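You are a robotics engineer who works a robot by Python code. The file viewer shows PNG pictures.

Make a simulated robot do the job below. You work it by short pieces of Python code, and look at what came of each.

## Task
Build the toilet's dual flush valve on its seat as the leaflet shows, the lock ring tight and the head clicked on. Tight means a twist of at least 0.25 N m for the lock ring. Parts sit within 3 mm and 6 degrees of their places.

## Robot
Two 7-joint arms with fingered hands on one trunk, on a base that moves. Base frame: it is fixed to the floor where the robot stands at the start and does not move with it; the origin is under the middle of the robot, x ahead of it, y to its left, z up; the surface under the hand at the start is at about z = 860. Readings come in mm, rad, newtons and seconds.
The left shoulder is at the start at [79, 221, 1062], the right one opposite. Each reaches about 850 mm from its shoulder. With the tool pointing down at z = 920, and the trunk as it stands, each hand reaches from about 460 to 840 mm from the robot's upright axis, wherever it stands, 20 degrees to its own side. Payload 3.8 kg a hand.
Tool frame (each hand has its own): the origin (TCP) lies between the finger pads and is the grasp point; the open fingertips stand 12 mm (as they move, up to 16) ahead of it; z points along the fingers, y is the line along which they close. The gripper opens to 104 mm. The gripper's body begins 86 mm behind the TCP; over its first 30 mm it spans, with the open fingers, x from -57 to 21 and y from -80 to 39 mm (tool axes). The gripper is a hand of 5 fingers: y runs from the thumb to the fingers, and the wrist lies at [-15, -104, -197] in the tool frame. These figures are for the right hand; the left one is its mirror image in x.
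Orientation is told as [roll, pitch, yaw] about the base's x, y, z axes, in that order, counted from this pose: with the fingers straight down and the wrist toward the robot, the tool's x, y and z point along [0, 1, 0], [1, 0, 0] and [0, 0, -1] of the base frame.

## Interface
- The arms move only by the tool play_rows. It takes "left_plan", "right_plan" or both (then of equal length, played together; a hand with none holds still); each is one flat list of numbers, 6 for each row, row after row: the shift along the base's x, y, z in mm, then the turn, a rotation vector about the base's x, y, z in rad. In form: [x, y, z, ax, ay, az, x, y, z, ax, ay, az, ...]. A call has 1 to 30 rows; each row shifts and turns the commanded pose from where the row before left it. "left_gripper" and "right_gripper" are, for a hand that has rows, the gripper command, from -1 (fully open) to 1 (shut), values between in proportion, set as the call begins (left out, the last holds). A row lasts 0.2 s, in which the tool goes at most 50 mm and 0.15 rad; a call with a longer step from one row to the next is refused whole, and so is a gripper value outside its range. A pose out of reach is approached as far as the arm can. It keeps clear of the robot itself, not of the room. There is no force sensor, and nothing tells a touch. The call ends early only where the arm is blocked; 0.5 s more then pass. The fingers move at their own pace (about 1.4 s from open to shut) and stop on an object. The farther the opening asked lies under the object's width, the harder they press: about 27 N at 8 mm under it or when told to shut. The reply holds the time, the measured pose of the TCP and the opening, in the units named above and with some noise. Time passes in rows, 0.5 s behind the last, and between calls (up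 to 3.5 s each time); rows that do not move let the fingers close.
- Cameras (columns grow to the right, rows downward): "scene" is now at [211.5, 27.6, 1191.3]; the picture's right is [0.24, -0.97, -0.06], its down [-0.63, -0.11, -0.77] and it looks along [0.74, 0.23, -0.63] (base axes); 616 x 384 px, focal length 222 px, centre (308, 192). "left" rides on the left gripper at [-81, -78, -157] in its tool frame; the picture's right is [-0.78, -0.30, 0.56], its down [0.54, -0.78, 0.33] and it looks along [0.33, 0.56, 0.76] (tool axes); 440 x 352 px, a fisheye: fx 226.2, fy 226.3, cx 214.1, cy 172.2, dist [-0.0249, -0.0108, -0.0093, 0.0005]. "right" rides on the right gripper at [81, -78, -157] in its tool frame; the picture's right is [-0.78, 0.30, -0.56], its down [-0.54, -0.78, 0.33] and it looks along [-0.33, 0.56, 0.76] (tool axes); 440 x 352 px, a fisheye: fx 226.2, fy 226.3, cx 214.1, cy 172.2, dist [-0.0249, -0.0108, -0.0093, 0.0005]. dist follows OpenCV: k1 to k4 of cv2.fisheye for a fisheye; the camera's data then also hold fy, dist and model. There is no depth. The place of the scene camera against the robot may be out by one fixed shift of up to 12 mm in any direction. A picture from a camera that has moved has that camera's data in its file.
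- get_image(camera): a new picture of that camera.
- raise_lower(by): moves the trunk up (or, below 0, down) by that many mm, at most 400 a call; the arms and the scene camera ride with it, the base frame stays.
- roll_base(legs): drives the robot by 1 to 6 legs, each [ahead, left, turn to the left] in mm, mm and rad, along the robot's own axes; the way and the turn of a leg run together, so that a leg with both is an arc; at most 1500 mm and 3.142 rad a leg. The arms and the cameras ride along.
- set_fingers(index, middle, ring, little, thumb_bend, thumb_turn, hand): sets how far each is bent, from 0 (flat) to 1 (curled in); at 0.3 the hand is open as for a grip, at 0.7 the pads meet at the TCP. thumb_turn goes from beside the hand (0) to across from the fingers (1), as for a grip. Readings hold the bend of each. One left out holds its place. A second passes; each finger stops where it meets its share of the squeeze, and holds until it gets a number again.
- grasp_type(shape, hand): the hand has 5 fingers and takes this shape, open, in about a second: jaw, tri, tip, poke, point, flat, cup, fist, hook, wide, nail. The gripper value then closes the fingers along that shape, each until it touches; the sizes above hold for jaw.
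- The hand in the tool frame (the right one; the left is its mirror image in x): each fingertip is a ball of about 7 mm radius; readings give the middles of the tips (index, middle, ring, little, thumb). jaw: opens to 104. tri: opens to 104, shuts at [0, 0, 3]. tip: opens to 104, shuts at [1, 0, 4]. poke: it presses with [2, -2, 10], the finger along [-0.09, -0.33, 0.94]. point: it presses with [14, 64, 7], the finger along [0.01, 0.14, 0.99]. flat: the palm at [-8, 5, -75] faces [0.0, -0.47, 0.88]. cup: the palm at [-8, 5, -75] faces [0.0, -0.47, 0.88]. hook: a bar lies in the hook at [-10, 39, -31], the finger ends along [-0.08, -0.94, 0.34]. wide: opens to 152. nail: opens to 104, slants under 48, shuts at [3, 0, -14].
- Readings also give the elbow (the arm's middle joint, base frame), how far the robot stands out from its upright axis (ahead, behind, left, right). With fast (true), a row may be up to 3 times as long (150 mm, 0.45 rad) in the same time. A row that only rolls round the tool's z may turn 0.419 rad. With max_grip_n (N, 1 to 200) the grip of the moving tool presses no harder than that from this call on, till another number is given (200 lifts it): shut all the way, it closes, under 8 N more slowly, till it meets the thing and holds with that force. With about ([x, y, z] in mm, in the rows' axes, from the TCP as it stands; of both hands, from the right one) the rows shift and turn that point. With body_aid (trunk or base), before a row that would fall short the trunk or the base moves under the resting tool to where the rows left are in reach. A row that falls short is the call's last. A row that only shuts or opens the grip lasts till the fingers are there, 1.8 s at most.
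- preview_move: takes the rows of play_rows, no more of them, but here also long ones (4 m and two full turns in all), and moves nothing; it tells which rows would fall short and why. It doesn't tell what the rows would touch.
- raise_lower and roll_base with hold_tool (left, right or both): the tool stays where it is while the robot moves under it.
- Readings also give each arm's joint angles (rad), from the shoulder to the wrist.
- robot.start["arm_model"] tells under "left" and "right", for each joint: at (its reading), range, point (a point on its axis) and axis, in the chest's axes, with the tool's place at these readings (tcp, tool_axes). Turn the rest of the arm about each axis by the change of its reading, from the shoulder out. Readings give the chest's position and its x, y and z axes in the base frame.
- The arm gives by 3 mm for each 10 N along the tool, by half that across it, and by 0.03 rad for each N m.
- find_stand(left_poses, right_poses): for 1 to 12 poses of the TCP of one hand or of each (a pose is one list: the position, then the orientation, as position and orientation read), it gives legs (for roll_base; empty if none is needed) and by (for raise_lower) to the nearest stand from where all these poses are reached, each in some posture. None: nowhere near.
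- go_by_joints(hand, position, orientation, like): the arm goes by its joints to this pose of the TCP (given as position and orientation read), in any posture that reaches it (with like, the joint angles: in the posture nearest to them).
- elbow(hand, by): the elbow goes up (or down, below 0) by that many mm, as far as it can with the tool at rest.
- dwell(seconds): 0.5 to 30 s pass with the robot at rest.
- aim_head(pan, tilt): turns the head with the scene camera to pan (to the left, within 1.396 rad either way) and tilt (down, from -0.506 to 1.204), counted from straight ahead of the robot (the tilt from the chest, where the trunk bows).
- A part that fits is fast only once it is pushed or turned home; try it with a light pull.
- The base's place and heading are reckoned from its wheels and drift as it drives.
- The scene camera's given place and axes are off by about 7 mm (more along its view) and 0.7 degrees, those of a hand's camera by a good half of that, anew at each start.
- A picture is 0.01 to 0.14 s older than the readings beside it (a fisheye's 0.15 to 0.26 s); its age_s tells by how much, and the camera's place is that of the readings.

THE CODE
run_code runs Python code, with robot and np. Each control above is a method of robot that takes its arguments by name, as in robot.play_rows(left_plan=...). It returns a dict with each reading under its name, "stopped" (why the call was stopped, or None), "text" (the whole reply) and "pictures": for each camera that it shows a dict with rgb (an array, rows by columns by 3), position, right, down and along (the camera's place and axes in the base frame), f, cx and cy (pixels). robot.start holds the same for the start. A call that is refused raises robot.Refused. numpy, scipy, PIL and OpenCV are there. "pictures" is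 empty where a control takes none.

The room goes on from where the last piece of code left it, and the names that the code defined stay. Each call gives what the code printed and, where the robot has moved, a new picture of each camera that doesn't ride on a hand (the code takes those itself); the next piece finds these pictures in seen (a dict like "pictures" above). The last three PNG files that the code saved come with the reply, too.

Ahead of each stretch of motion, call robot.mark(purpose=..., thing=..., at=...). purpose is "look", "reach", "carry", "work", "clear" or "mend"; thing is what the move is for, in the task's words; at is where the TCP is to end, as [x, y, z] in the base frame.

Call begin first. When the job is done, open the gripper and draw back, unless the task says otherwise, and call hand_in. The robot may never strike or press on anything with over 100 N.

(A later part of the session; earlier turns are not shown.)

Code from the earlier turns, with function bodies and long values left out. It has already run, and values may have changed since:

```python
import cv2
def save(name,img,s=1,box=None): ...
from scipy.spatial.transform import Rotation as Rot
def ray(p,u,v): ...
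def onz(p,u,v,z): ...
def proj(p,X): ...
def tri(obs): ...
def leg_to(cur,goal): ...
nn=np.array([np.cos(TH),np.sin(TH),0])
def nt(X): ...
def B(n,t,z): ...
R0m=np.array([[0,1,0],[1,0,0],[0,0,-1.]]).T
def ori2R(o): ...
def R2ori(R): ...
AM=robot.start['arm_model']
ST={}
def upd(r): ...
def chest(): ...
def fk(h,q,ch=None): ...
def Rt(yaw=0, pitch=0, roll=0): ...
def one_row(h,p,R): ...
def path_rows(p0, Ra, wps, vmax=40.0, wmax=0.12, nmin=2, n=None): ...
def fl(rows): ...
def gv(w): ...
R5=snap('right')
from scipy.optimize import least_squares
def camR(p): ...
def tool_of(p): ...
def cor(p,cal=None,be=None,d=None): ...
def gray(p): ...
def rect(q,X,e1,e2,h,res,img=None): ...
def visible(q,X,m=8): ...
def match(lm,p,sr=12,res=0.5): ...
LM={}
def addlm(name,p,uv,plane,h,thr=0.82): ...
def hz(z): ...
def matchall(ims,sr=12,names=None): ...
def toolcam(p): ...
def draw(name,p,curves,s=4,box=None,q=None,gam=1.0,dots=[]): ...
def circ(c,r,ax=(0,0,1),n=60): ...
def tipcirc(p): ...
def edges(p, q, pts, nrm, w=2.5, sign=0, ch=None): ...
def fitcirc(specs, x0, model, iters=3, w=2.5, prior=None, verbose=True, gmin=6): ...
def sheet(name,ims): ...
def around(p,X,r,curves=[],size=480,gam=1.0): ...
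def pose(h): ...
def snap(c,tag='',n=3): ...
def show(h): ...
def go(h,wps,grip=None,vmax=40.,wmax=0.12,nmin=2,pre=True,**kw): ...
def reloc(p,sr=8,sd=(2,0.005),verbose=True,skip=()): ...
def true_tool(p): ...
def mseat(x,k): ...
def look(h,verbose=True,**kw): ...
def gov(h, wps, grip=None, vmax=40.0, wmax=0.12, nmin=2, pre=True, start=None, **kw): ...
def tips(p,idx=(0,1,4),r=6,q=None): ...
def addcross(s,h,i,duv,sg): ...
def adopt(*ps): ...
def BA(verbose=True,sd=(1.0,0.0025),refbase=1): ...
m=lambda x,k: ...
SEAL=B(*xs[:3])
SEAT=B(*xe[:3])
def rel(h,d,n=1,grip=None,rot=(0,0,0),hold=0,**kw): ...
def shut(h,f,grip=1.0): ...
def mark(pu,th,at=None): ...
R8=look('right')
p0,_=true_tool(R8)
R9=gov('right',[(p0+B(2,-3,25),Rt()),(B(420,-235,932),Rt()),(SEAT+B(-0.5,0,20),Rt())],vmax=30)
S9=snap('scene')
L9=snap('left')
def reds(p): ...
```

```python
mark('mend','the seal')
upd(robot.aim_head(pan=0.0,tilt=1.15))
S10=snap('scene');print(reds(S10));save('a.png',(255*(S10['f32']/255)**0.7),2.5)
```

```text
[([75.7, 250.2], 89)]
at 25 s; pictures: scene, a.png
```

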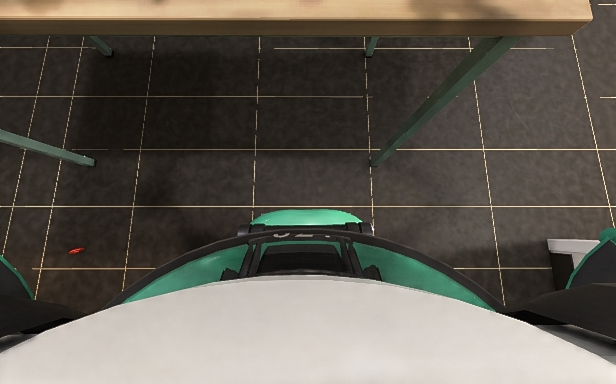

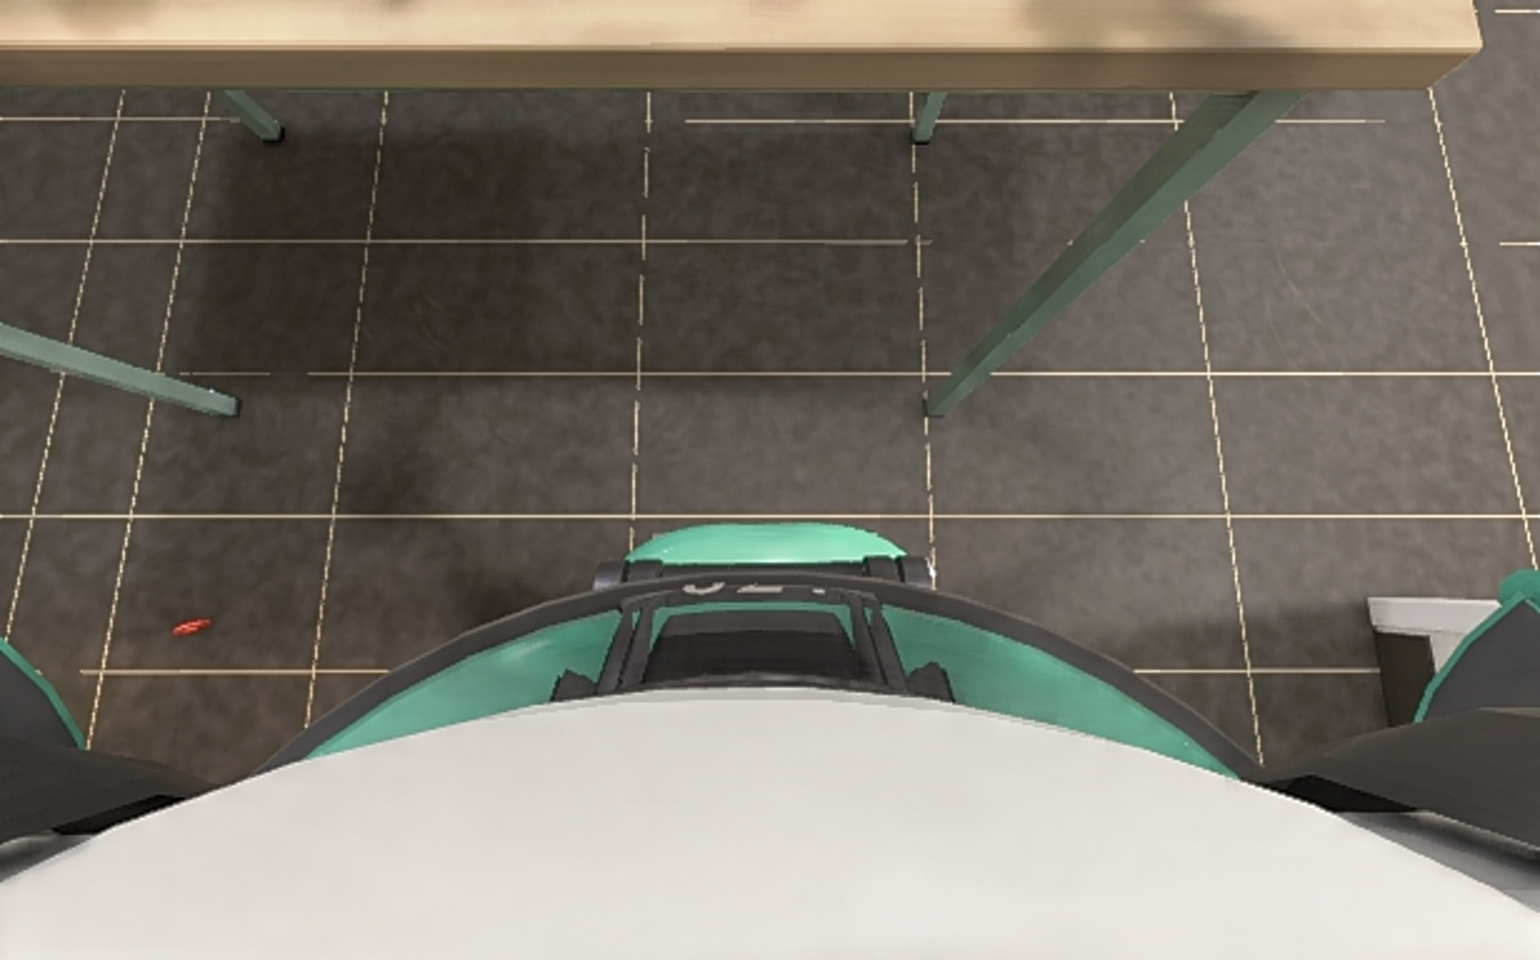

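```python
S11=snap('scene');print(reds(S11))
u,v=reds(S11)[0][0] if reds(S11) else (75.7,250.2)
F=onz(cor(S11),u,v,2);print(F,nt(F))
sheet('a.png',[draw(None,p,[],12,(int(u)-25,int(v)-25,int(u)+25,int(v)+25),gam=0.7) for p in(S10,S11)])
for z in (5,15,50,100,150,200,300):
    for ori in ([0,0,1.9],[0,0.45,1.9]):
        try:
            r=robot.find_stand(left_poses=[[float(F[0]),float(F[1]),float(z)]+ori]);print(z,ori,r['text'][:300] if isinstance(r,dict) else r)
        except Exception as e: print(z,ori,'EXC',e)
```

```text
[([75.7, 250.2], 89)]
[-360.8   927.45    2.  ] [-48.75 993.97   2.  ]
5 [0, 0, 1.9] legs: None
by: None
5 [0, 0.45, 1.9] legs: None
by: None
15 [0, 0, 1.9] legs: None
by: None
15 [0, 0.45, 1.9] legs: None
by: None
50 [0, 0, 1.9] legs: None
by: None
50 [0, 0.45, 1.9] legs: None
by: None
100 [0, 0, 1.9] legs: None
by: None
100 [0, 0.45, 1.9] legs: None
by: None
150 [0, 0, 1.9] legs: [[0.0, 750.0, 0.0], [0.0, 0.0, 0.262]]
by: -100.0
150 [0, 0.45, 1.9] legs: [[-75.0, 750.0, 0.0]]
by: -100.0
200 [0, 0, 1.9] legs: [[-75.0, 750.0, 0.0]]
by: -100.0
200 [0, 0.45, 1.9] legs: [[-75.0, 750.0, 0.0]]
by: -100.0
300 [0, 0, 1.9] legs: [[0.0, 600.0, 0.0]]
by: -100.0
300 [0, 0.45, 1.9] legs: [[0.0, 675.0, 0.0]]
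by: -100.0
at 25 s; pictures: scene, a.png
```

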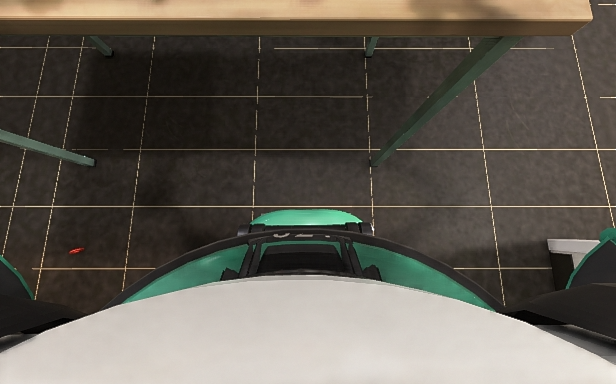

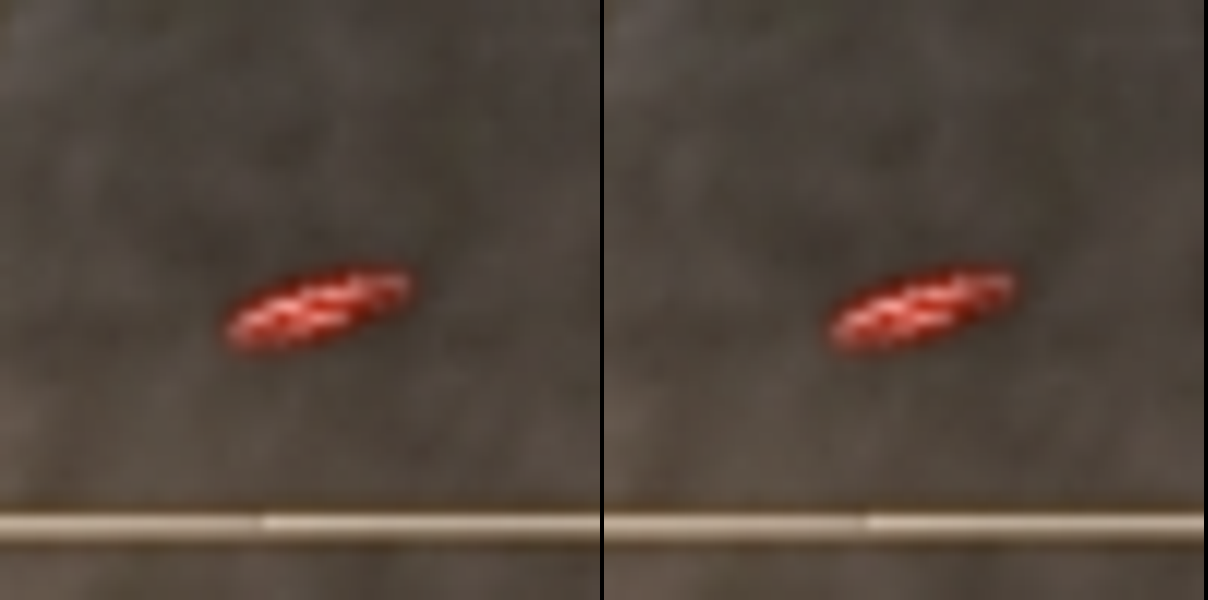

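```python
from scipy.optimize import minimize
for h in('left','right'):
    rg=np.array(AM[h]['range']);ch=(np.zeros(3),np.eye(3))
    for T in ([0,0,0],[0,30,4],[0,64,7]):
        best=None
        for s in range(6):
            q0=np.random.default_rng(s).uniform(rg[:,0],rg[:,1])*0.3
            def f(q):
                p,R,pts=fk(h,q,ch);return -np.linalg.norm(p+R@T-pts[1])
            r=minimize(f,np.clip(q0,rg[:,0],rg[:,1]),bounds=rg)
            if best is None or r.fun<best.fun: best=r
        p,R,pts=fk(h,best.x,ch);d=(p+R@T-pts[1]);print(h,T,-best.fun,best.x,'dir in tool',R.T@d/np.linalg.norm(d))
print(robot.find_stand.__doc__)
for z in (60,80,100,120,140):
    for ori in ([0,0.3,0.3],[0,0.5,0.3],[0,0.7,0.3],[0.2,0.5,0.3],[0,0.5,1.9],[0,0.5,-1.3]):
        r=robot.find_stand(left_poses=[[float(F[0]),float(F[1]),float(z)]+ori])
        if r.get('legs') is not None: print(z,ori,r['legs'],r['by'])
```

```text
left [0, 0, 0] 846.5108908097435 [-0.03  0.14  0.    0.19  0.92  0.1  -0.83] dir in tool [-0.07  0.47  0.88]
left [0, 30, 4] 865.3037236449314 [ 0.44  0.12 -0.71  0.19  0.4  -0.01 -1.26] dir in tool [-0.06  0.55  0.83]
left [0, 64, 7] 887.9856851992415 [ 0.82  0.33  0.73  0.19 -0.1  -0.16  0.79] dir in tool [-0.06  0.64  0.77]
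right [0, 0, 0] 846.5715280000232 [-0.03  0.15  1.03  0.19  1.13  0.11 -0.9 ] dir in tool [0.07 0.47 0.88]
right [0, 30, 4] 865.3543109190084 [-0.02  0.15  0.48  0.19  0.05 -0.01 -0.88] dir in tool [0.06 0.55 0.83]
right [0, 64, 7] 888.0290803705249 [ 0.82  0.33  0.73  0.19 -0.1  -0.16  0.79] dir in tool [0.06 0.64 0.77]
None
140 [0, 0.3, 0.3] [[-75.0, 825.0, 0.0], [0.0, 0.0, 0.262]] -100.0
140 [0, 0.5, 0.3] [[-75.0, 825.0, 0.0], [0.0, 0.0, 0.262]] -100.0
140 [0.2, 0.5, 0.3] [[-75.0, 750.0, 0.0]] -100.0
140 [0, 0.5, 1.9] [[0.0, 750.0, 0.0], [0.0, 0.0, 0.262]] -100.0
140 [0, 0.5, -1.3] [[0.0, 750.0, 0.0], [0.0, 0.0, 0.262]] -100.0
at 25 s; pictures: scene
```

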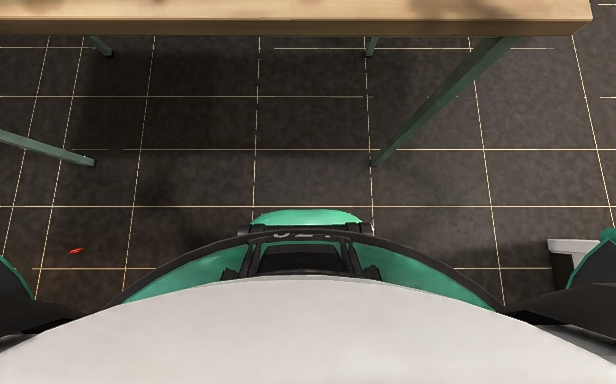

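```python
LM['seal']['gone']=True
def rb(x,y,z):
    X,Y,H=ST['robot x, y, heading'];return np.array([X+np.cos(H)*x-np.sin(H)*y,Y+np.sin(H)*x+np.cos(H)*y,z])
def tob(p):
    X,Y,H=ST['robot x, y, heading'];d=np.array(p)-[X,Y,0];return np.array([np.cos(H)*d[0]+np.sin(H)*d[1],-np.sin(H)*d[0]+np.cos(H)*d[1],d[2]])
def Rb(yaw=0,pitch=0,roll=0):
    return Rot.from_euler('xyz',[np.radians(roll),np.radians(pitch),ST['robot x, y, heading'][2]+np.radians(yaw)]).as_matrix()@R0m
def prev(h,wps,start=None):
    if isinstance(wps,tuple): wps=[wps]
    p0,Ra=start or pose(h);rows=[]
    for p,R in wps: rows.append(np.r_[p-p0,Rot.from_matrix(R@Ra.T).as_rotvec()]);p0,Ra=p,R
    r=robot.preview_move(**{h+'_plan':fl(rows)});return r['text'].split('\n')[0]
print(robot.preview_move(right_plan=[0,0,10,0,0,0]).keys())
print(prev('right',[(rb(520,-180,1000),Rb()),(rb(400,-300,1120),Rb(20,-20))]))
for yaw in (90,135,180):
    w=[(rb(380,480,1100),Rb(yaw*0.3,-15)),(rb(200,600,800),Rb(yaw*0.6,0)),(rb(100,520,450),Rb(yaw*0.9,20)),(rb(80,430,300),Rb(yaw,35))]
    print(yaw,prev('left',w))
for yaw in (0,-45,-90):
    w=[(rb(380,480,1100),Rb(0,-15)),(rb(200,600,800),Rb(yaw*0.3,0)),(rb(100,520,450),Rb(yaw*0.7,20)),(rb(80,430,300),Rb(yaw,35))]
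    print(yaw,prev('left',w))
# outline of the base from the pictures
print('estop',tob(tri([(cor(L9),377.5,315),(cor(R5),31.5,311)])[0]))
sheet('a.png',[draw(None,L9,[],5,(320,220,440,352)),draw(None,R5,[],5,(0,250,140,352))])
```

```text
dict_keys(['stopped', 'text', 'every row is in reach', 'right fingertips at the last pose, as now bent (base frame)', 'pictures'])
every row is in reach
90 left hand would fall short: row 2, 3, 4 (row 2: joint 2 at its end (1 is at the shoulder); short by 133.0 mm and 0.192 rad; another posture of the arm reaches the last pose; with body_aid the robot looks for a place from which the rows are in reach)
135 left hand would fall short: row 3, 4 (row 3: joint 3, 7 at its end (1 is at the shoulder); short by 48.0 mm and 0.105 rad; another posture of the arm reaches the last pose; with body_aid the robot looks for a place from which the rows are in reach)
180 left hand would fall short: row 3, 4 (row 3: joint 3, 7 at its end (1 is at the shoulder); short by 83.0 mm and 0.209 rad; another posture of the arm reaches the last pose; with body_aid the robot looks for a place from which the rows are in reach)
0 left hand would fall short: row 3, 4 (row 3: joint 3 at its end (1 is at the shoulder); short by 93.0 mm and 0.087 rad; another posture of the arm reaches the last pose; with body_aid the robot looks for a place from which the rows are in reach)
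-45 left hand would fall short: row 3, 4 (row 3: joint 2, 3 at its end (1 is at the shoulder); short by 52.0 mm and 0.052 rad; another posture of the arm reaches the last pose; with body_aid the robot looks for a place from which the rows are in reach)
-90 left hand would fall short: row 3, 4 (row 3: joint 2, 3 at its end (1 is at the shoulder); short by 45.0 mm and 0.087 rad; another posture of the arm reaches the last pose; with body_aid the robot looks for a place from which the rows are in reach)
estop [118.23 138.05 350.83]
at 25 s; pictures: scene, a.png
```

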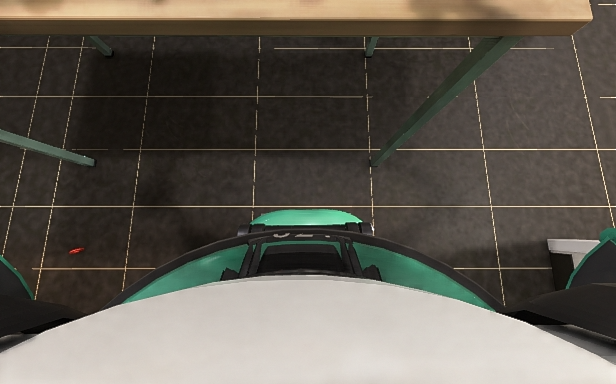

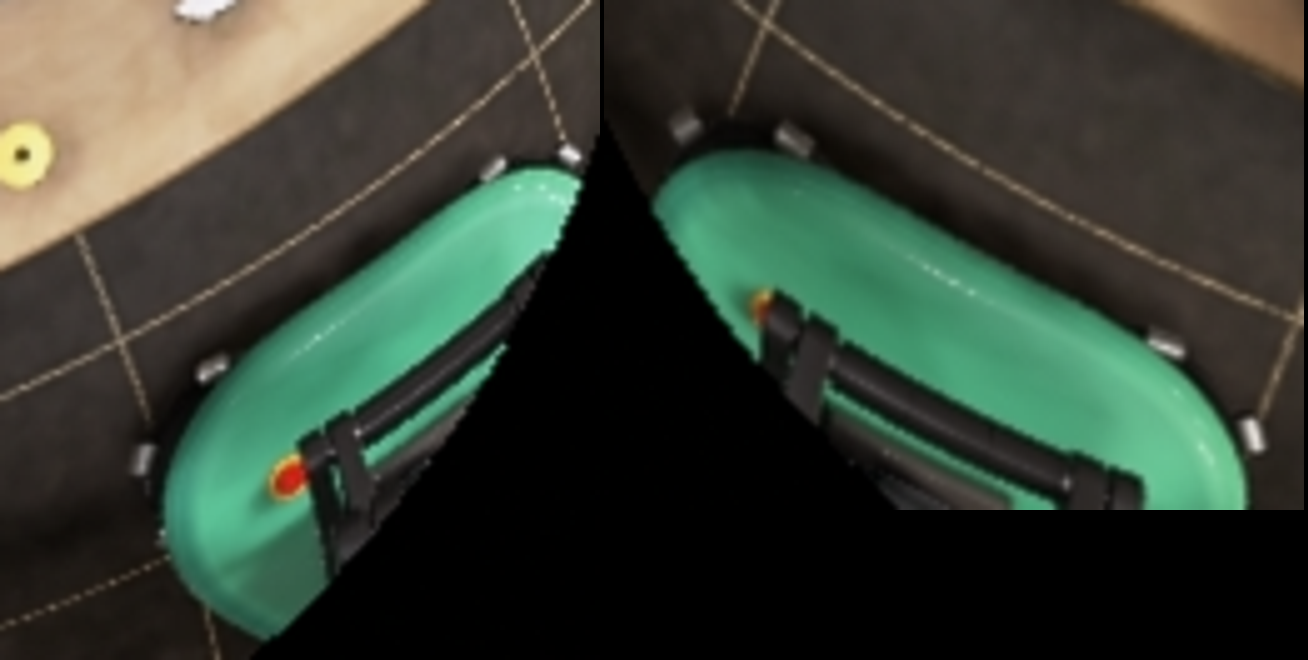

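```python
q=cor(S11);f=S11['f32'];red=np.clip((f[...,0]-f[...,1]-14),0,None)
ys,xs_=np.mgrid[240:261,63:89];w=np.clip(red[240:261,63:89]/60,0,1)
def mom(x,y,w):
    w=w/w.sum();mx=(x*w).sum();my=(y*w).sum();return np.array([mx,my]),np.array([[((x-mx)**2*w).sum(),((x-mx)*(y-my)*w).sum()],[((x-mx)*(y-my)*w).sum(),((y-my)**2*w).sum()]])
mu,Cv=mom(xs_,ys,w);print(mu,Cv.ravel(),w.sum())
F=onz(q,*mu,25.5);print(nt(F))
for a in range(-30,31,10):
    ax=B(np.cos(np.radians(a)),np.sin(np.radians(a)),0)
    Pn=np.vstack([circ(F+ax*s,r,ax,int(r*6)) for r in np.arange(10.5,25.6,1) for s in(-1.5,1.5)]);uv=proj(q,Pn)
    print(a,(mom(uv[:,0],uv[:,1],np.ones(len(uv)))[1]+0.5*np.eye(2)).ravel())
def ik(h,p,R,q0,ch=None,wq=2.0):
    rg=np.array(AM[h]['range']);q0=np.clip(q0,rg[:,0]+1e-3,rg[:,1]-1e-3)
    def res(q):
        P_,R_,_=fk(h,q,ch);return np.r_[P_-p,300*Rot.from_matrix(R_@R.T).as_rotvec(),wq*(q-q0)]
    s=least_squares(res,q0,bounds=(rg[:,0],rg[:,1]));return s.x,np.linalg.norm(s.fun[:6])
for yaw in(180,90):
  for q0 in([0.3,0.2,0,0.5,0,0,-0.8],[0.3,0.2,-1.5,0.5,1.5,0,-0.8],[0.3,0.2,0,0.5,1.5,0,-0.8],[0.3,0.2,0,0.5,-1.5,0,-0.8]):
    qq,e=ik('left',rb(80,430,300),Rb(yaw,38),np.array(q0));print(yaw,qq,round(e,1),'elbow',tob(fk('left',qq)[2][3]))
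```

```text
[ 75.62 250.24] [15.   -3.76 -3.76  3.05] 63.711113
[-46.93 970.49  25.5 ]
-30 [14.84  2.47  2.47  2.83]
-20 [16.24  1.68  1.68  1.67]
-10 [17.35  0.48  0.48  0.93]
0 [18.05 -0.96 -0.96  0.69]
10 [18.26 -2.48 -2.48  0.98]
20 [17.95 -3.9  -3.9   1.78]
30 [17.15 -5.04 -5.04  2.98]
180 [ 0.03  0.85 -1.3   0.97 -0.3  -0.1  -1.45] 0.1 elbow [ 44.19 419.14 849.01]
180 [-0.03  0.84 -1.18  0.97  0.03 -0.1  -1.86] 0.1 elbow [ 33.92 416.91 848.99]
180 [ 0.14  0.36  0.18  0.03  1.7  -0.41  1.29] 43.2 elbow [ 82.08 325.15 786.15]
180 [-0.38  0.43 -0.04  0.97 -2.26  0.41 -0.53] 0.1 elbow [-50.15 338.49 826.8 ]
90 [-0.07  0.12  0.9   0.79  0.49 -0.75  0.33] 0.1 elbow [ 11.08 275.43 780.53]
90 [ 0.09  0.84 -1.29  0.79  2.53 -0.1   0.43] 0.1 elbow [ 57.21 416.65 844.73]
90 [-0.23  0.38  0.22  0.79  0.95 -0.57  0.67] 0.1 elbow [-16.73 332.31 807.83]
90 [-0.2   0.66 -0.45  0.79 -1.72  0.33 -2.25] 0.1 elbow [  3.61 387.29 832.86]
at 25 s; pictures: none, as the robot has not moved
```

```python
def go2(wl,wr,gl=None,gr=None,vmax=45.,wmax=0.13,sl=None,sr=None,**kw):
    sl=sl or pose('left');sr=sr or pose('right')
    n=max(len(path_rows(*sl,wl,vmax,wmax)),len(path_rows(*sr,wr,vmax,wmax)))
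    a=path_rows(*sl,wl,vmax,wmax,n=n);b=path_rows(*sr,wr,vmax,wmax,n=n)
    for i in range(0,n,30):
        A=dict(left_plan=fl(a[i:i+30]),right_plan=fl(b[i:i+30]))
        t=robot.preview_move(**A)['text']
        if 'would fall short' in t: print('PREVIEW:',t);return None
        if gl is not None: A['left_gripper']=float(gl)
        if gr is not None: A['right_gripper']=float(gr)
        r=upd(robot.play_rows(**A,**kw))
        if r['stopped']: break
    show('left');show('right');return r
mark('mend','the seal',F)
r=go2([(rb(420,440,1130),Rb(25,-10)),(rb(250,620,950),Rb(65,0))],[(rb(540,-170,1000),Rb()),(rb(400,-300,1120),Rb(20,-20))],gr=gv(80))
```

```text
left ntz [136.05 490.43 952.11] rpy [ 0.1  -0.19 65.03] open 103.5 q [1.997, 2.358, -1.358, 2.168, 1.145, -1.515, 0.864] elb [-215.81  314.99 1035.3 ] t 28.3
right ntz [ 288.63 -430.02 1117.51] rpy [  0.27 -20.09  19.99] open 78.8 q [2.014, 1.827, -0.942, 2.32, -1.26, 1.215, -2.862] elb [ -81.72 -645.62 1068.2 ] t 28.3
at 28 s; pictures: scene
```

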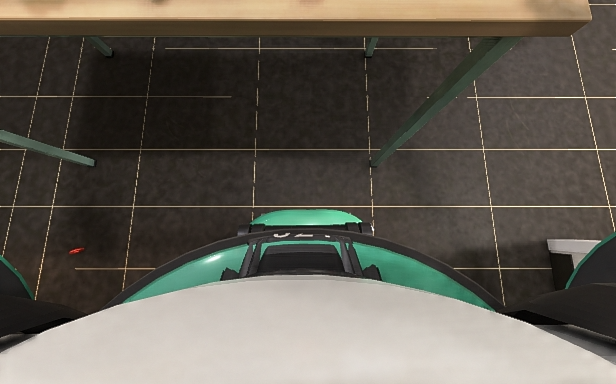

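```python
pg,Rg=rb(100,470,340),Rb(198,38)
qq,e=ik('left',pg,Rg,np.array([0.03,0.85,-1.3,0.97,-0.3,-0.1,-1.45]));print(qq,e)
qa=np.array(ST['left_joint angles'])
for s in np.linspace(0,1,6): p,R,pts=fk('left',qa+(qq-qa)*s);print(tob(p),tob(pts[3]))
r=upd(robot.go_by_joints(hand='left',position=fl(pg),orientation=fl(R2ori(Rg)),like=fl(qq)));show('left')
r=upd(robot.roll_base(legs=[[0,480,0]]));BASE=2;print(ST['robot x, y, heading'],ST['stands out'])
L12=snap('left');S12=snap('scene');print(reds(L12),reds(S12))
save('a.png',255*(L12['f32']/255)**0.7,3)
```

```text
[ 0.11  1.04 -1.39  1.17 -0.04 -0.13 -1.31] 0.023562003445354064
[250.52 620.27 952.06] [-103.16  445.1  1033.96]
[317.36 687.27 914.88] [ -35.84  485.89 1090.87]
[382.09 715.88 818.62] [  45.34  508.16 1091.53]
[398.2  691.96 660.11] [ 103.55  510.39 1039.54]
[312.4  607.98 474.31] [111.48 492.42 959.85]
[ 99.99 470.   339.99] [ 62.23 455.5  888.82]
left ntz [-13.5  339.05 340.15] rpy [  -0.13   37.92 -161.92] open 103.6 q [0.136, 1.037, -1.44, 1.168, -0.094, -0.133, -1.23] elb [-48.21 326.33 888.4 ] t 32.2
[-218.6, 302.2, 0.328] [460.0, 388.0, 512.0, 582.0]
[([307.9, 125.4], 132)] [([3.0, 36.8], 60), ([182.8, 247.4], 10), ([176.7, 249.2], 10)]
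at 35 s; pictures: scene, a.png
```

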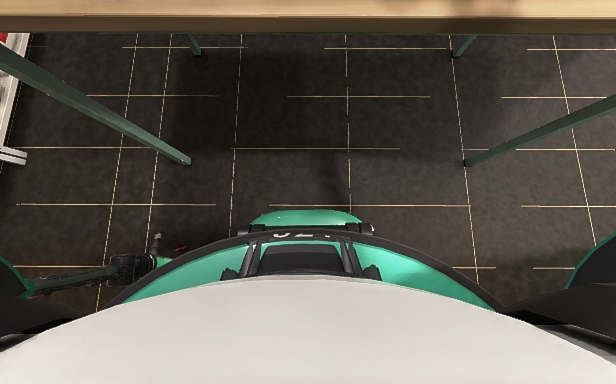

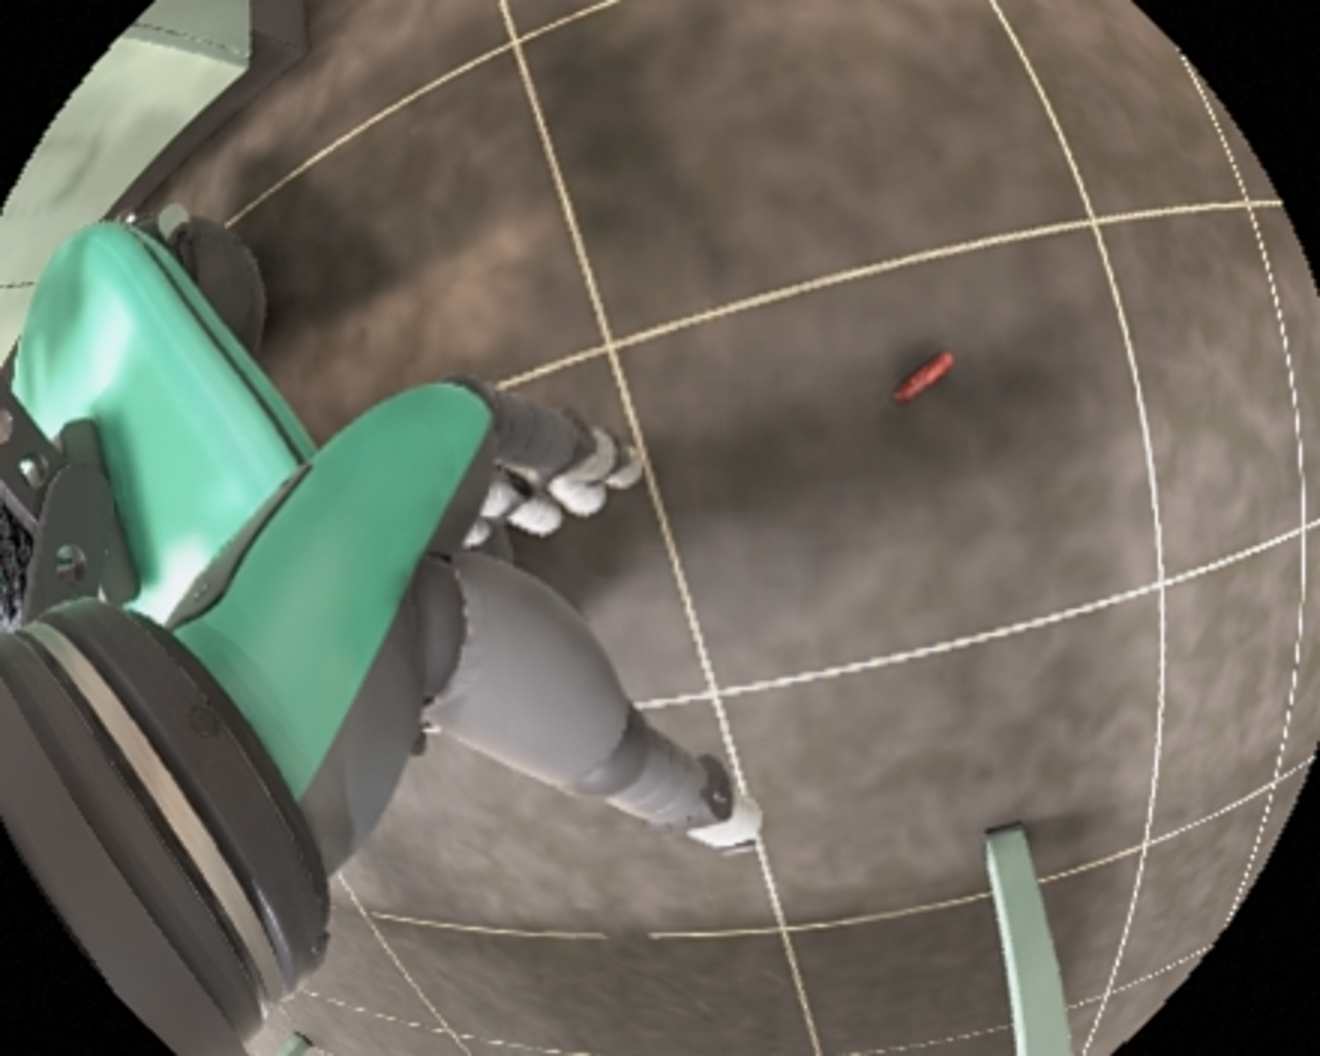

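```python
r=upd(robot.raise_lower(by=-150));print(r['text'])
L13=snap('left');print(reds(L13))
print('shoulder',tob(fk('left',ST['left_joint angles'])[2][1]))
save('a.png',255*(L13['f32']/255)**0.7,3)
```

```text
clock: 37.9
left_position: [-278.0, 782.7, 191.0]
left_orientation: [0.001, 0.666, -2.5]
left_opening: 103.6
left_shape: jaw
left_bend: [0.3, 0.3, 0.3, 0.3, 0.3, 0.97]
left_fingertips: [[-6.0, 58.1, 3.3], [10.7, 59.1, 3.9], [27.8, 59.7, -0.4], [42.5, 56.8, -18.7], [1.0, -58.9, 2.5]]
left_joint angles: [-0.072, 1.124, -0.983, 1.368, -0.492, -0.183, -1.011]
left_elbow: [-295.9, 775.3, 737.2]
right_position: [249.5, 149.3, 970.8]
right_orientation: [-0.003, -0.352, 0.668]
right_opening: 78.8
right_shape: tri
right_bend: [0.39, 0.39, 0.95, 0.96, 0.4, 0.99]
right_fingertips: [[9.3, 47.1, 4.5], [-8.7, 46.8, 4.7], [-25.2, -6.5, -57.1], [-36.0, -6.8, -62.2], [-0.2, -48.3, 3.7]]
right_joint angles: [2.059, 2.07, -0.504, 2.32, -0.92, 1.244, -2.951]
right_elbow: [-43.0, -148.3, 900.8]
trunk travel left (down, up): [0.0, 456.0]
robot x, y, heading: [-218.7, 302.1, 0.328]
stands out: [459.0, 387.0, 538.0, 561.0]
chest position: [-108.9, 341.0, 890.0]
chest axes: [[0.8138, 0.2753, -0.5117], [-0.3205, 0.9473, 0.0], [0.4847, 0.164, 0.8592]]
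head pan, tilt: [0.0, 1.148]
[([321.7, 128.0], 289)]
shoulder [150.99 222.5  869.91]
at 38 s; pictures: scene, a.png
```

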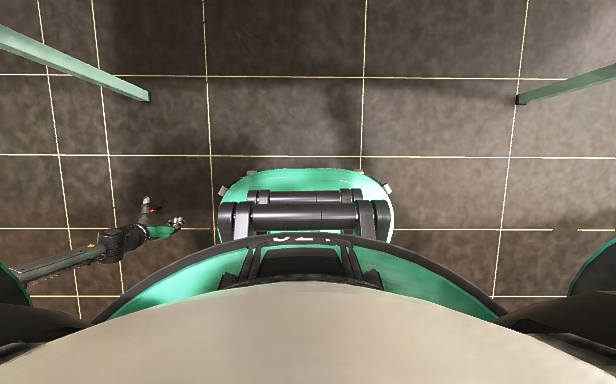

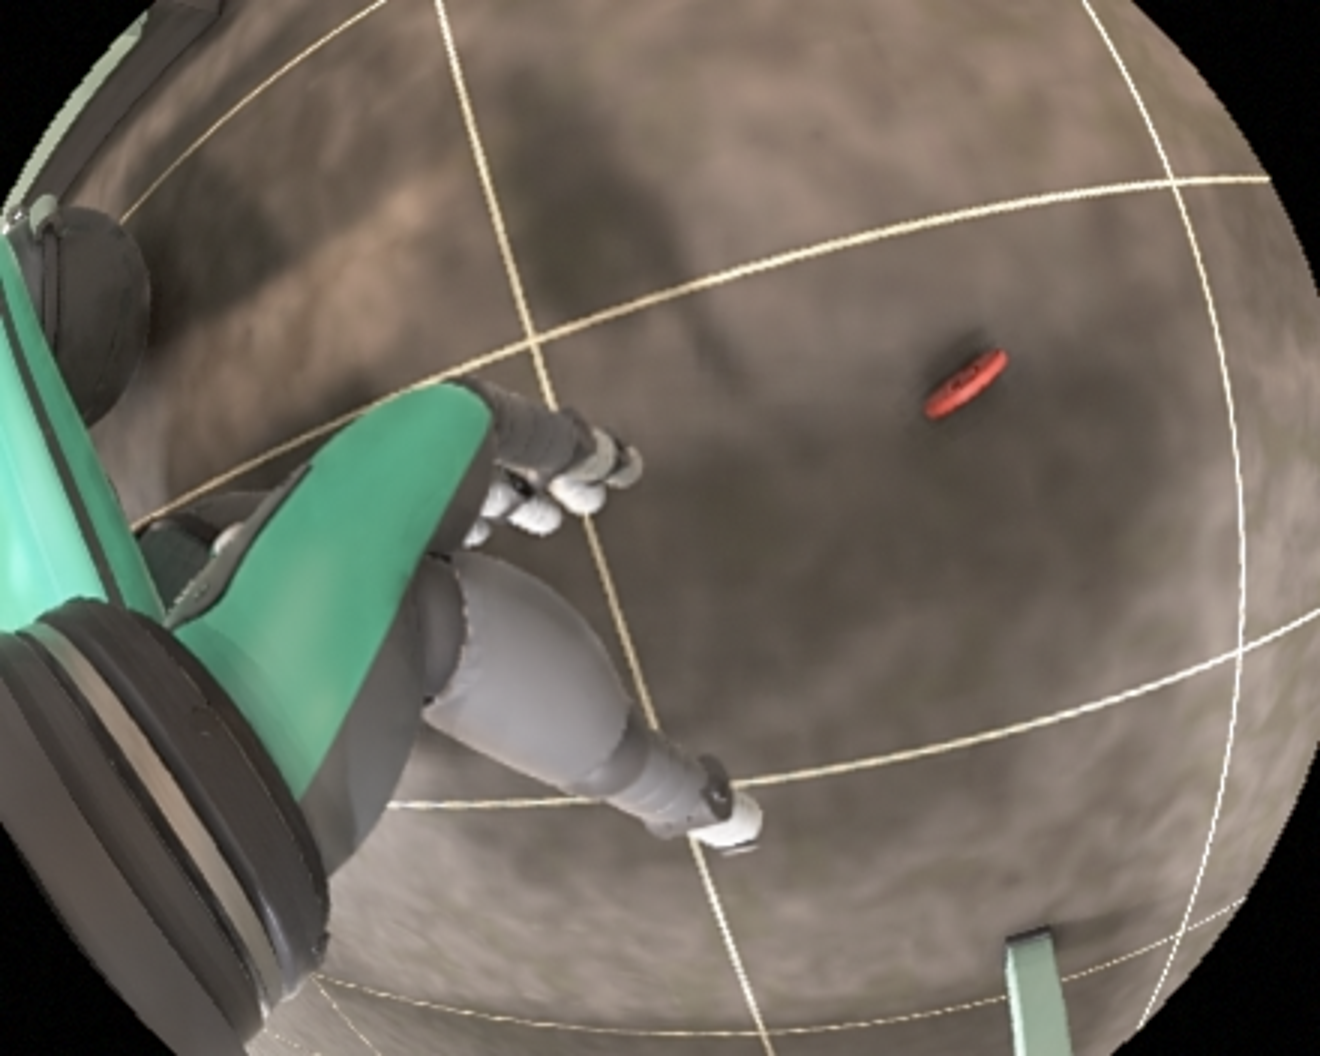

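```python
X,e=tri([(cor(L12),307.9,125.4),(cor(L13),321.7,128.0)]);F=onz(cor(L13),321.7,128.0,25.5);print(X,e,F,tob(F))
st=pose('left')
for y in (300,330,360,390):
    for pit in (10,20,30):
        print(y,pit,prev('left',[(rb(150,y+20,120),Rb(198,pit)),(rb(150,y,43),Rb(198,pit))],st)[:210])
```

```text
[-349.01  898.22   23.68] [array([-0.1,  0.5]), array([ 0.2, -0.7])] [-347.92  897.62   25.5 ] [ 69.51 605.4   25.5 ]
300 10 left hand would fall short: row 1, 2 (row 1: the arm would meet the robot's body; short by 29.0 mm and 0.087 rad; no clear posture reaches the last pose from here; with body_aid the robot looks for a place from
300 20 left hand would fall short: row 1, 2 (row 1: the arm would meet the robot's body; short by 29.0 mm and 0.052 rad; no clear posture reaches the last pose from here; with body_aid the robot looks for a place from
300 30 left hand would fall short: row 1, 2 (row 1: the arm would meet the robot's body; short by 35.0 mm and 0.035 rad; no clear posture reaches the last pose from here; with body_aid the robot looks for a place from
330 10 left hand would fall short: row 2 (row 2: joint 7 at its end (1 is at the shoulder); short by 16.0 mm and 0.0 rad; no clear posture reaches the last pose from here; with body_aid the robot looks for a place fro
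330 20 left hand would fall short: row 2 (row 2: the arm would meet the robot's body; short by 48.0 mm and 0.0 rad; no clear posture reaches the last pose from here; with body_aid the robot looks for a place from whic
330 30 left hand would fall short: row 2 (row 2: the arm would meet the robot's body; short by 66.0 mm and 0.0 rad; no clear posture reaches the last pose from here; with body_aid the robot looks for a place from whic
360 10 left hand would fall short: row 2 (row 2: joint 7 at its end (1 is at the shoulder); short by 28.0 mm and 0.0 rad; no clear posture reaches the last pose from here; with body_aid the robot looks for a place fro
360 20 left hand would fall short: row 2 (row 2: joint 7 at its end (1 is at the shoulder); short by 9.0 mm and 0.0 rad; another posture of the arm reaches the last pose; with body_aid the robot looks for a place from
360 30 every row is in reach
390 10 left hand would fall short: row 2 (row 2: the arm is stretched; short by 24.0 mm and 0.0 rad; no clear posture reaches the last pose from here; with body_aid the robot looks for a place from which the rows are 
390 20 left hand would fall short: row 2 (row 2: the arm is stretched; short by 7.0 mm and 0.0 rad; no clear posture reaches the last pose from here; with body_aid the robot looks for a place from which the rows are i
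390 30 every row is in reach
at 38 s; pictures: scene
```

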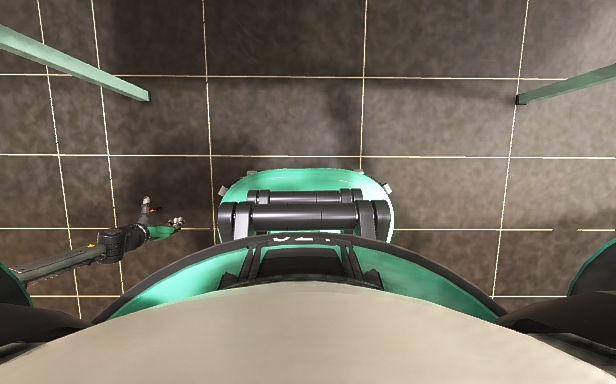

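```python
import re
def short(t):
    if 'every row' in t: return 'ok'
    m=re.search(r'\(row (\d+): ([^;]*); short by ([\d.]+) mm and ([\d.]+)',t);return f'r{m.group(1)} {m.group(2)[:22]} {m.group(3)}/{m.group(4)}' if m else t[:60]
def Rfloor(yaw,pit,lean):
    H=ST['robot x, y, heading'][2]+np.radians(yaw)
    return Rot.from_rotvec(np.radians(lean)*np.array([np.cos(H),np.sin(H),0])).as_matrix()@Rb(yaw,pit)
print(tob(rb(0,0,0)+Rfloor(198,25,-8)@np.array([15,-137,-241.])))
for x in (150,200):
  for y in (350,365,380):
    out=[]
    for pit,lean in ((20,-6),(25,-6),(30,-6),(25,-12),(25,0)):
        out.append(short(prev('left',[(rb(x,y+15,120),Rfloor(198,pit,lean)),(rb(x,y,30),Rfloor(198,pit,lean))],st)))
    print(x,y,out)
```

```text
[ 37.69 -43.81 271.54]
150 350 ['r2 joint 7 at its end (1  10.0/0.0', 'r2 the arm is stretched 8.0/0.0', 'r2 the arm is stretched 8.0/0.0', 'r2 the arm is stretched 9.0/0.0', 'r2 joint 3 at its end (1  8.0/0.0']
150 365 ['r2 joint 7 at its end (1  13.0/0.0', 'r2 the arm is stretched 9.0/0.0', 'r2 the arm is stretched 10.0/0.0', 'r2 the arm is stretched 11.0/0.0', 'r2 joint 3 at its end (1  10.0/0.0']
150 380 ['r2 the arm is stretched 18.0/0.0', 'r2 joint 7 at its end (1  12.0/0.0', 'r2 the arm is stretched 18.0/0.0', 'r2 the arm is stretched 15.0/0.0', 'r2 joint 3 at its end (1  14.0/0.0']
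200 350 ['r2 the arm is stretched 16.0/0.0', 'r2 the arm is stretched 10.0/0.0', 'r2 the arm is stretched 9.0/0.0', 'r2 the arm is stretched 14.0/0.0', 'r2 joint 7 at its end (1  13.0/0.0']
200 365 ['r2 joint 7 at its end (1  18.0/0.0', 'r2 the arm is stretched 12.0/0.0', 'r2 the arm is stretched 10.0/0.0', 'r2 the arm is stretched 15.0/0.0', 'r2 joint 7 at its end (1  20.0/0.0']
200 380 ['r2 joint 7 at its end (1  22.0/0.0', 'r2 the arm is stretched 18.0/0.0', 'r2 the arm is stretched 18.0/0.0', 'r2 the arm is stretched 18.0/0.0', 'r2 joint 7 at its end (1  28.0/0.0']
at 38 s; pictures: scene
```

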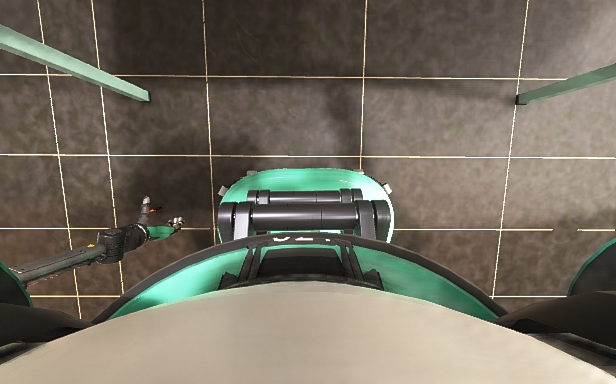

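```python
print('rear wheel',tob(tri([(cor(L12),88,100),(cor(L13),50,103)])[0]))
for z in (40,86,130): print(z,'rear',tob(onz(cor(L13),50,103,z)),'front',tob(onz(cor(L13),70,164,z)),tob(onz(cor(L13),83,170,z)))
S13=snap('scene');print('cam',tob(S13['position']))
for z in (100,200,300): print(z,tob(onz(cor(S13),218,215,z)),tob(onz(cor(S13),219,191,z)),tob(onz(cor(S13),307,170,z)))
sheet('a.png',[draw(None,L13,[],6,(0,50,120,230),gam=0.6),draw(None,S13,[],6,(120,150,270,260),gam=0.6)])
```

```text
rear wheel [-202.9    53.66   13.45]
40 rear [-179.88   88.76   40.  ] front [-15.67 113.85  40.  ] [  9.51 153.77  40.  ]
86 rear [-148.75  152.26   86.  ] front [ -7.86 173.79  86.  ] [ 13.76 208.04  86.  ]
130 rear [-118.98  213.    130.  ] front [ -0.38 231.12 130.  ] [ 17.81 259.96 130.  ]
cam [247.47   2.09 919.6 ]
100 [ 59.22 326.54 100.  ] [148.44 317.07 100.  ] [220.11  -4.66 100.  ]
200 [ 82.09 285.47 200.  ] [160.23 277.17 200.  ] [223.    -4.61 200.  ]
300 [104.95 244.39 300.  ] [172.02 237.28 300.  ] [225.88  -4.55 300.  ]
at 38 s; pictures: a.png
```

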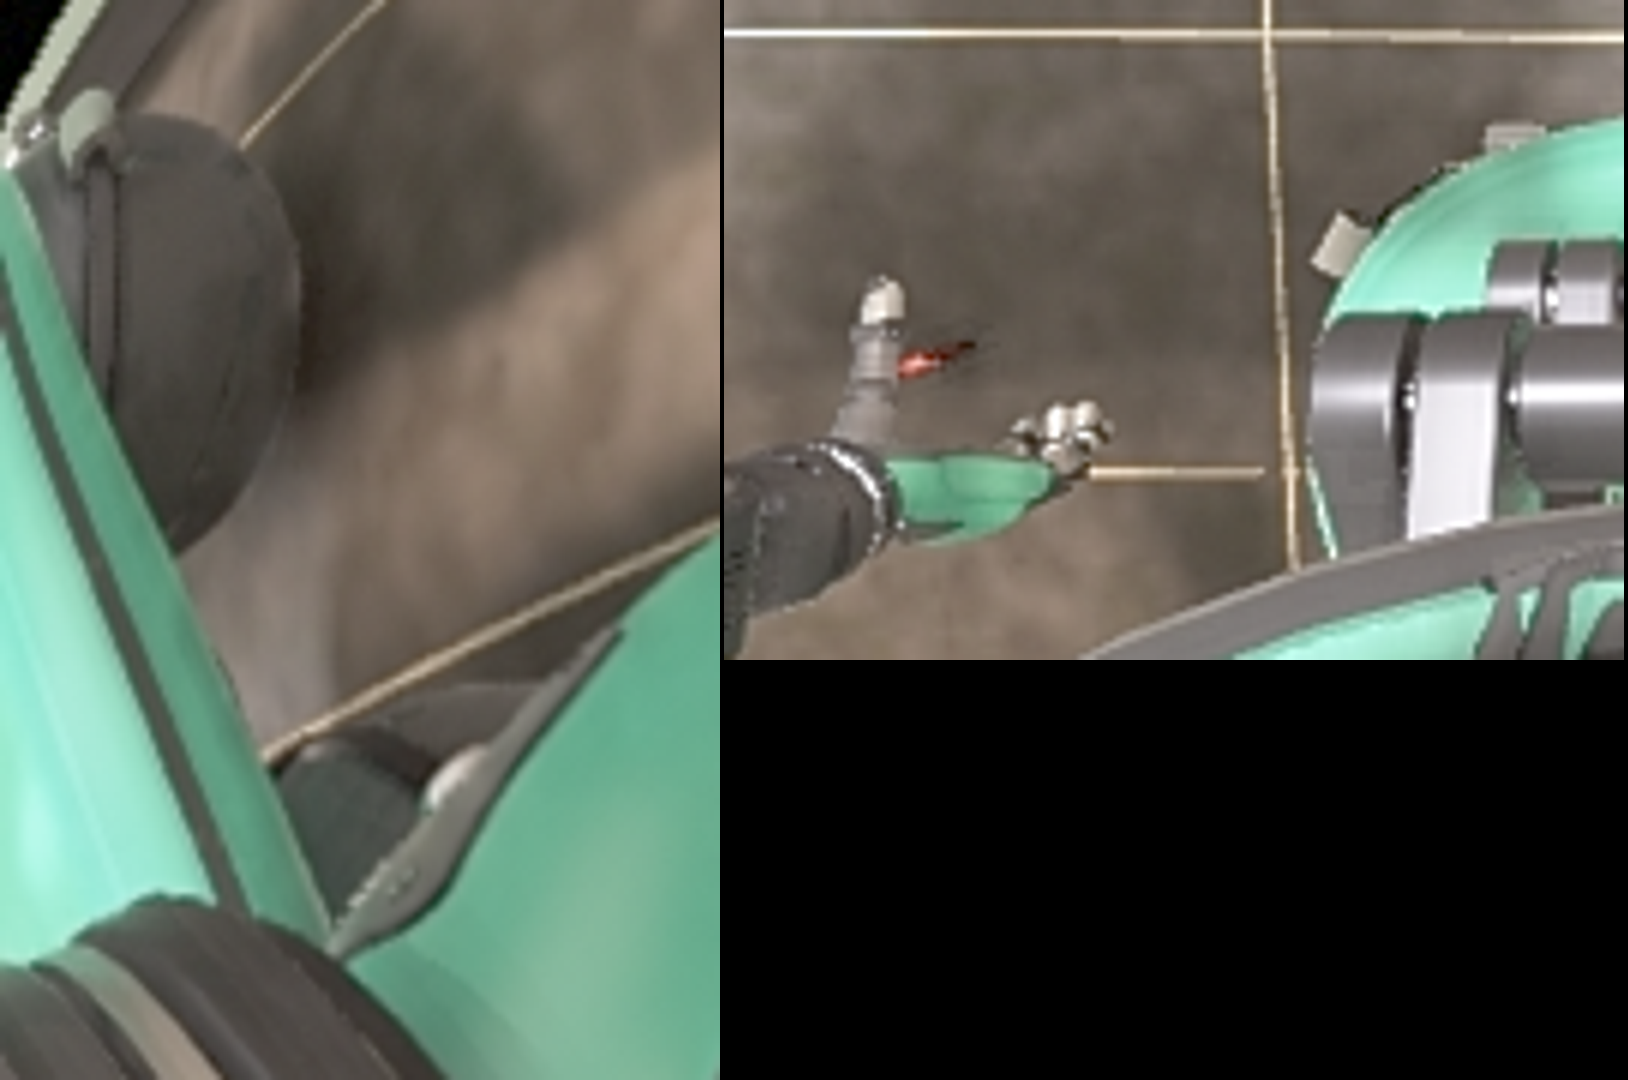

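```python
d=tob(F)
r=upd(robot.roll_base(legs=[[float(d[0]-150),float(d[1]-362),0]]));BASE=3;print(ST['robot x, y, heading'],tob(F))
upd(robot.grasp_type(shape='tri',hand='left'))
L14=snap('left');print(reds(L14));F=onz(cor(L14),*reds(L14)[0][0],25.5);print(tob(F))
go('left',(F+[0,0,80]+0*nn,Rfloor(198,25,-6)),grip=gv(56),vmax=30)
L15=snap('left');print(reds(L15));print(ST['left_fingertips'])
save('a.png',255*(L15['f32']/255)**0.7,3)
```

```text
[-376.4, 512.5, 0.32] [148.18 356.61  25.5 ]
[([198.3, 206.2], 26)]
[140.88 377.81  25.5 ]
left ntz [-55.42 982.61 104.06] rpy [  -6.67   25.12 -165.2 ] open 55.2 q [0.719, 0.796, -1.861, 1.115, 0.616, -0.354, -1.635] elb [ -11.38 1014.02  649.6 ] t 42.8
  err ntz [-2.28  0.15 -1.44] deg [ 0.11 -0.25 -0.27]
[([224.7, 210.6], 296)]
[[-9.0, 35.1, 2.7], [9.3, 34.8, 3.9], [25.5, -7.0, -55.9], [36.1, -9.6, -62.5], [0.1, -36.0, 2.4]]
at 43 s; pictures: scene, a.png
```

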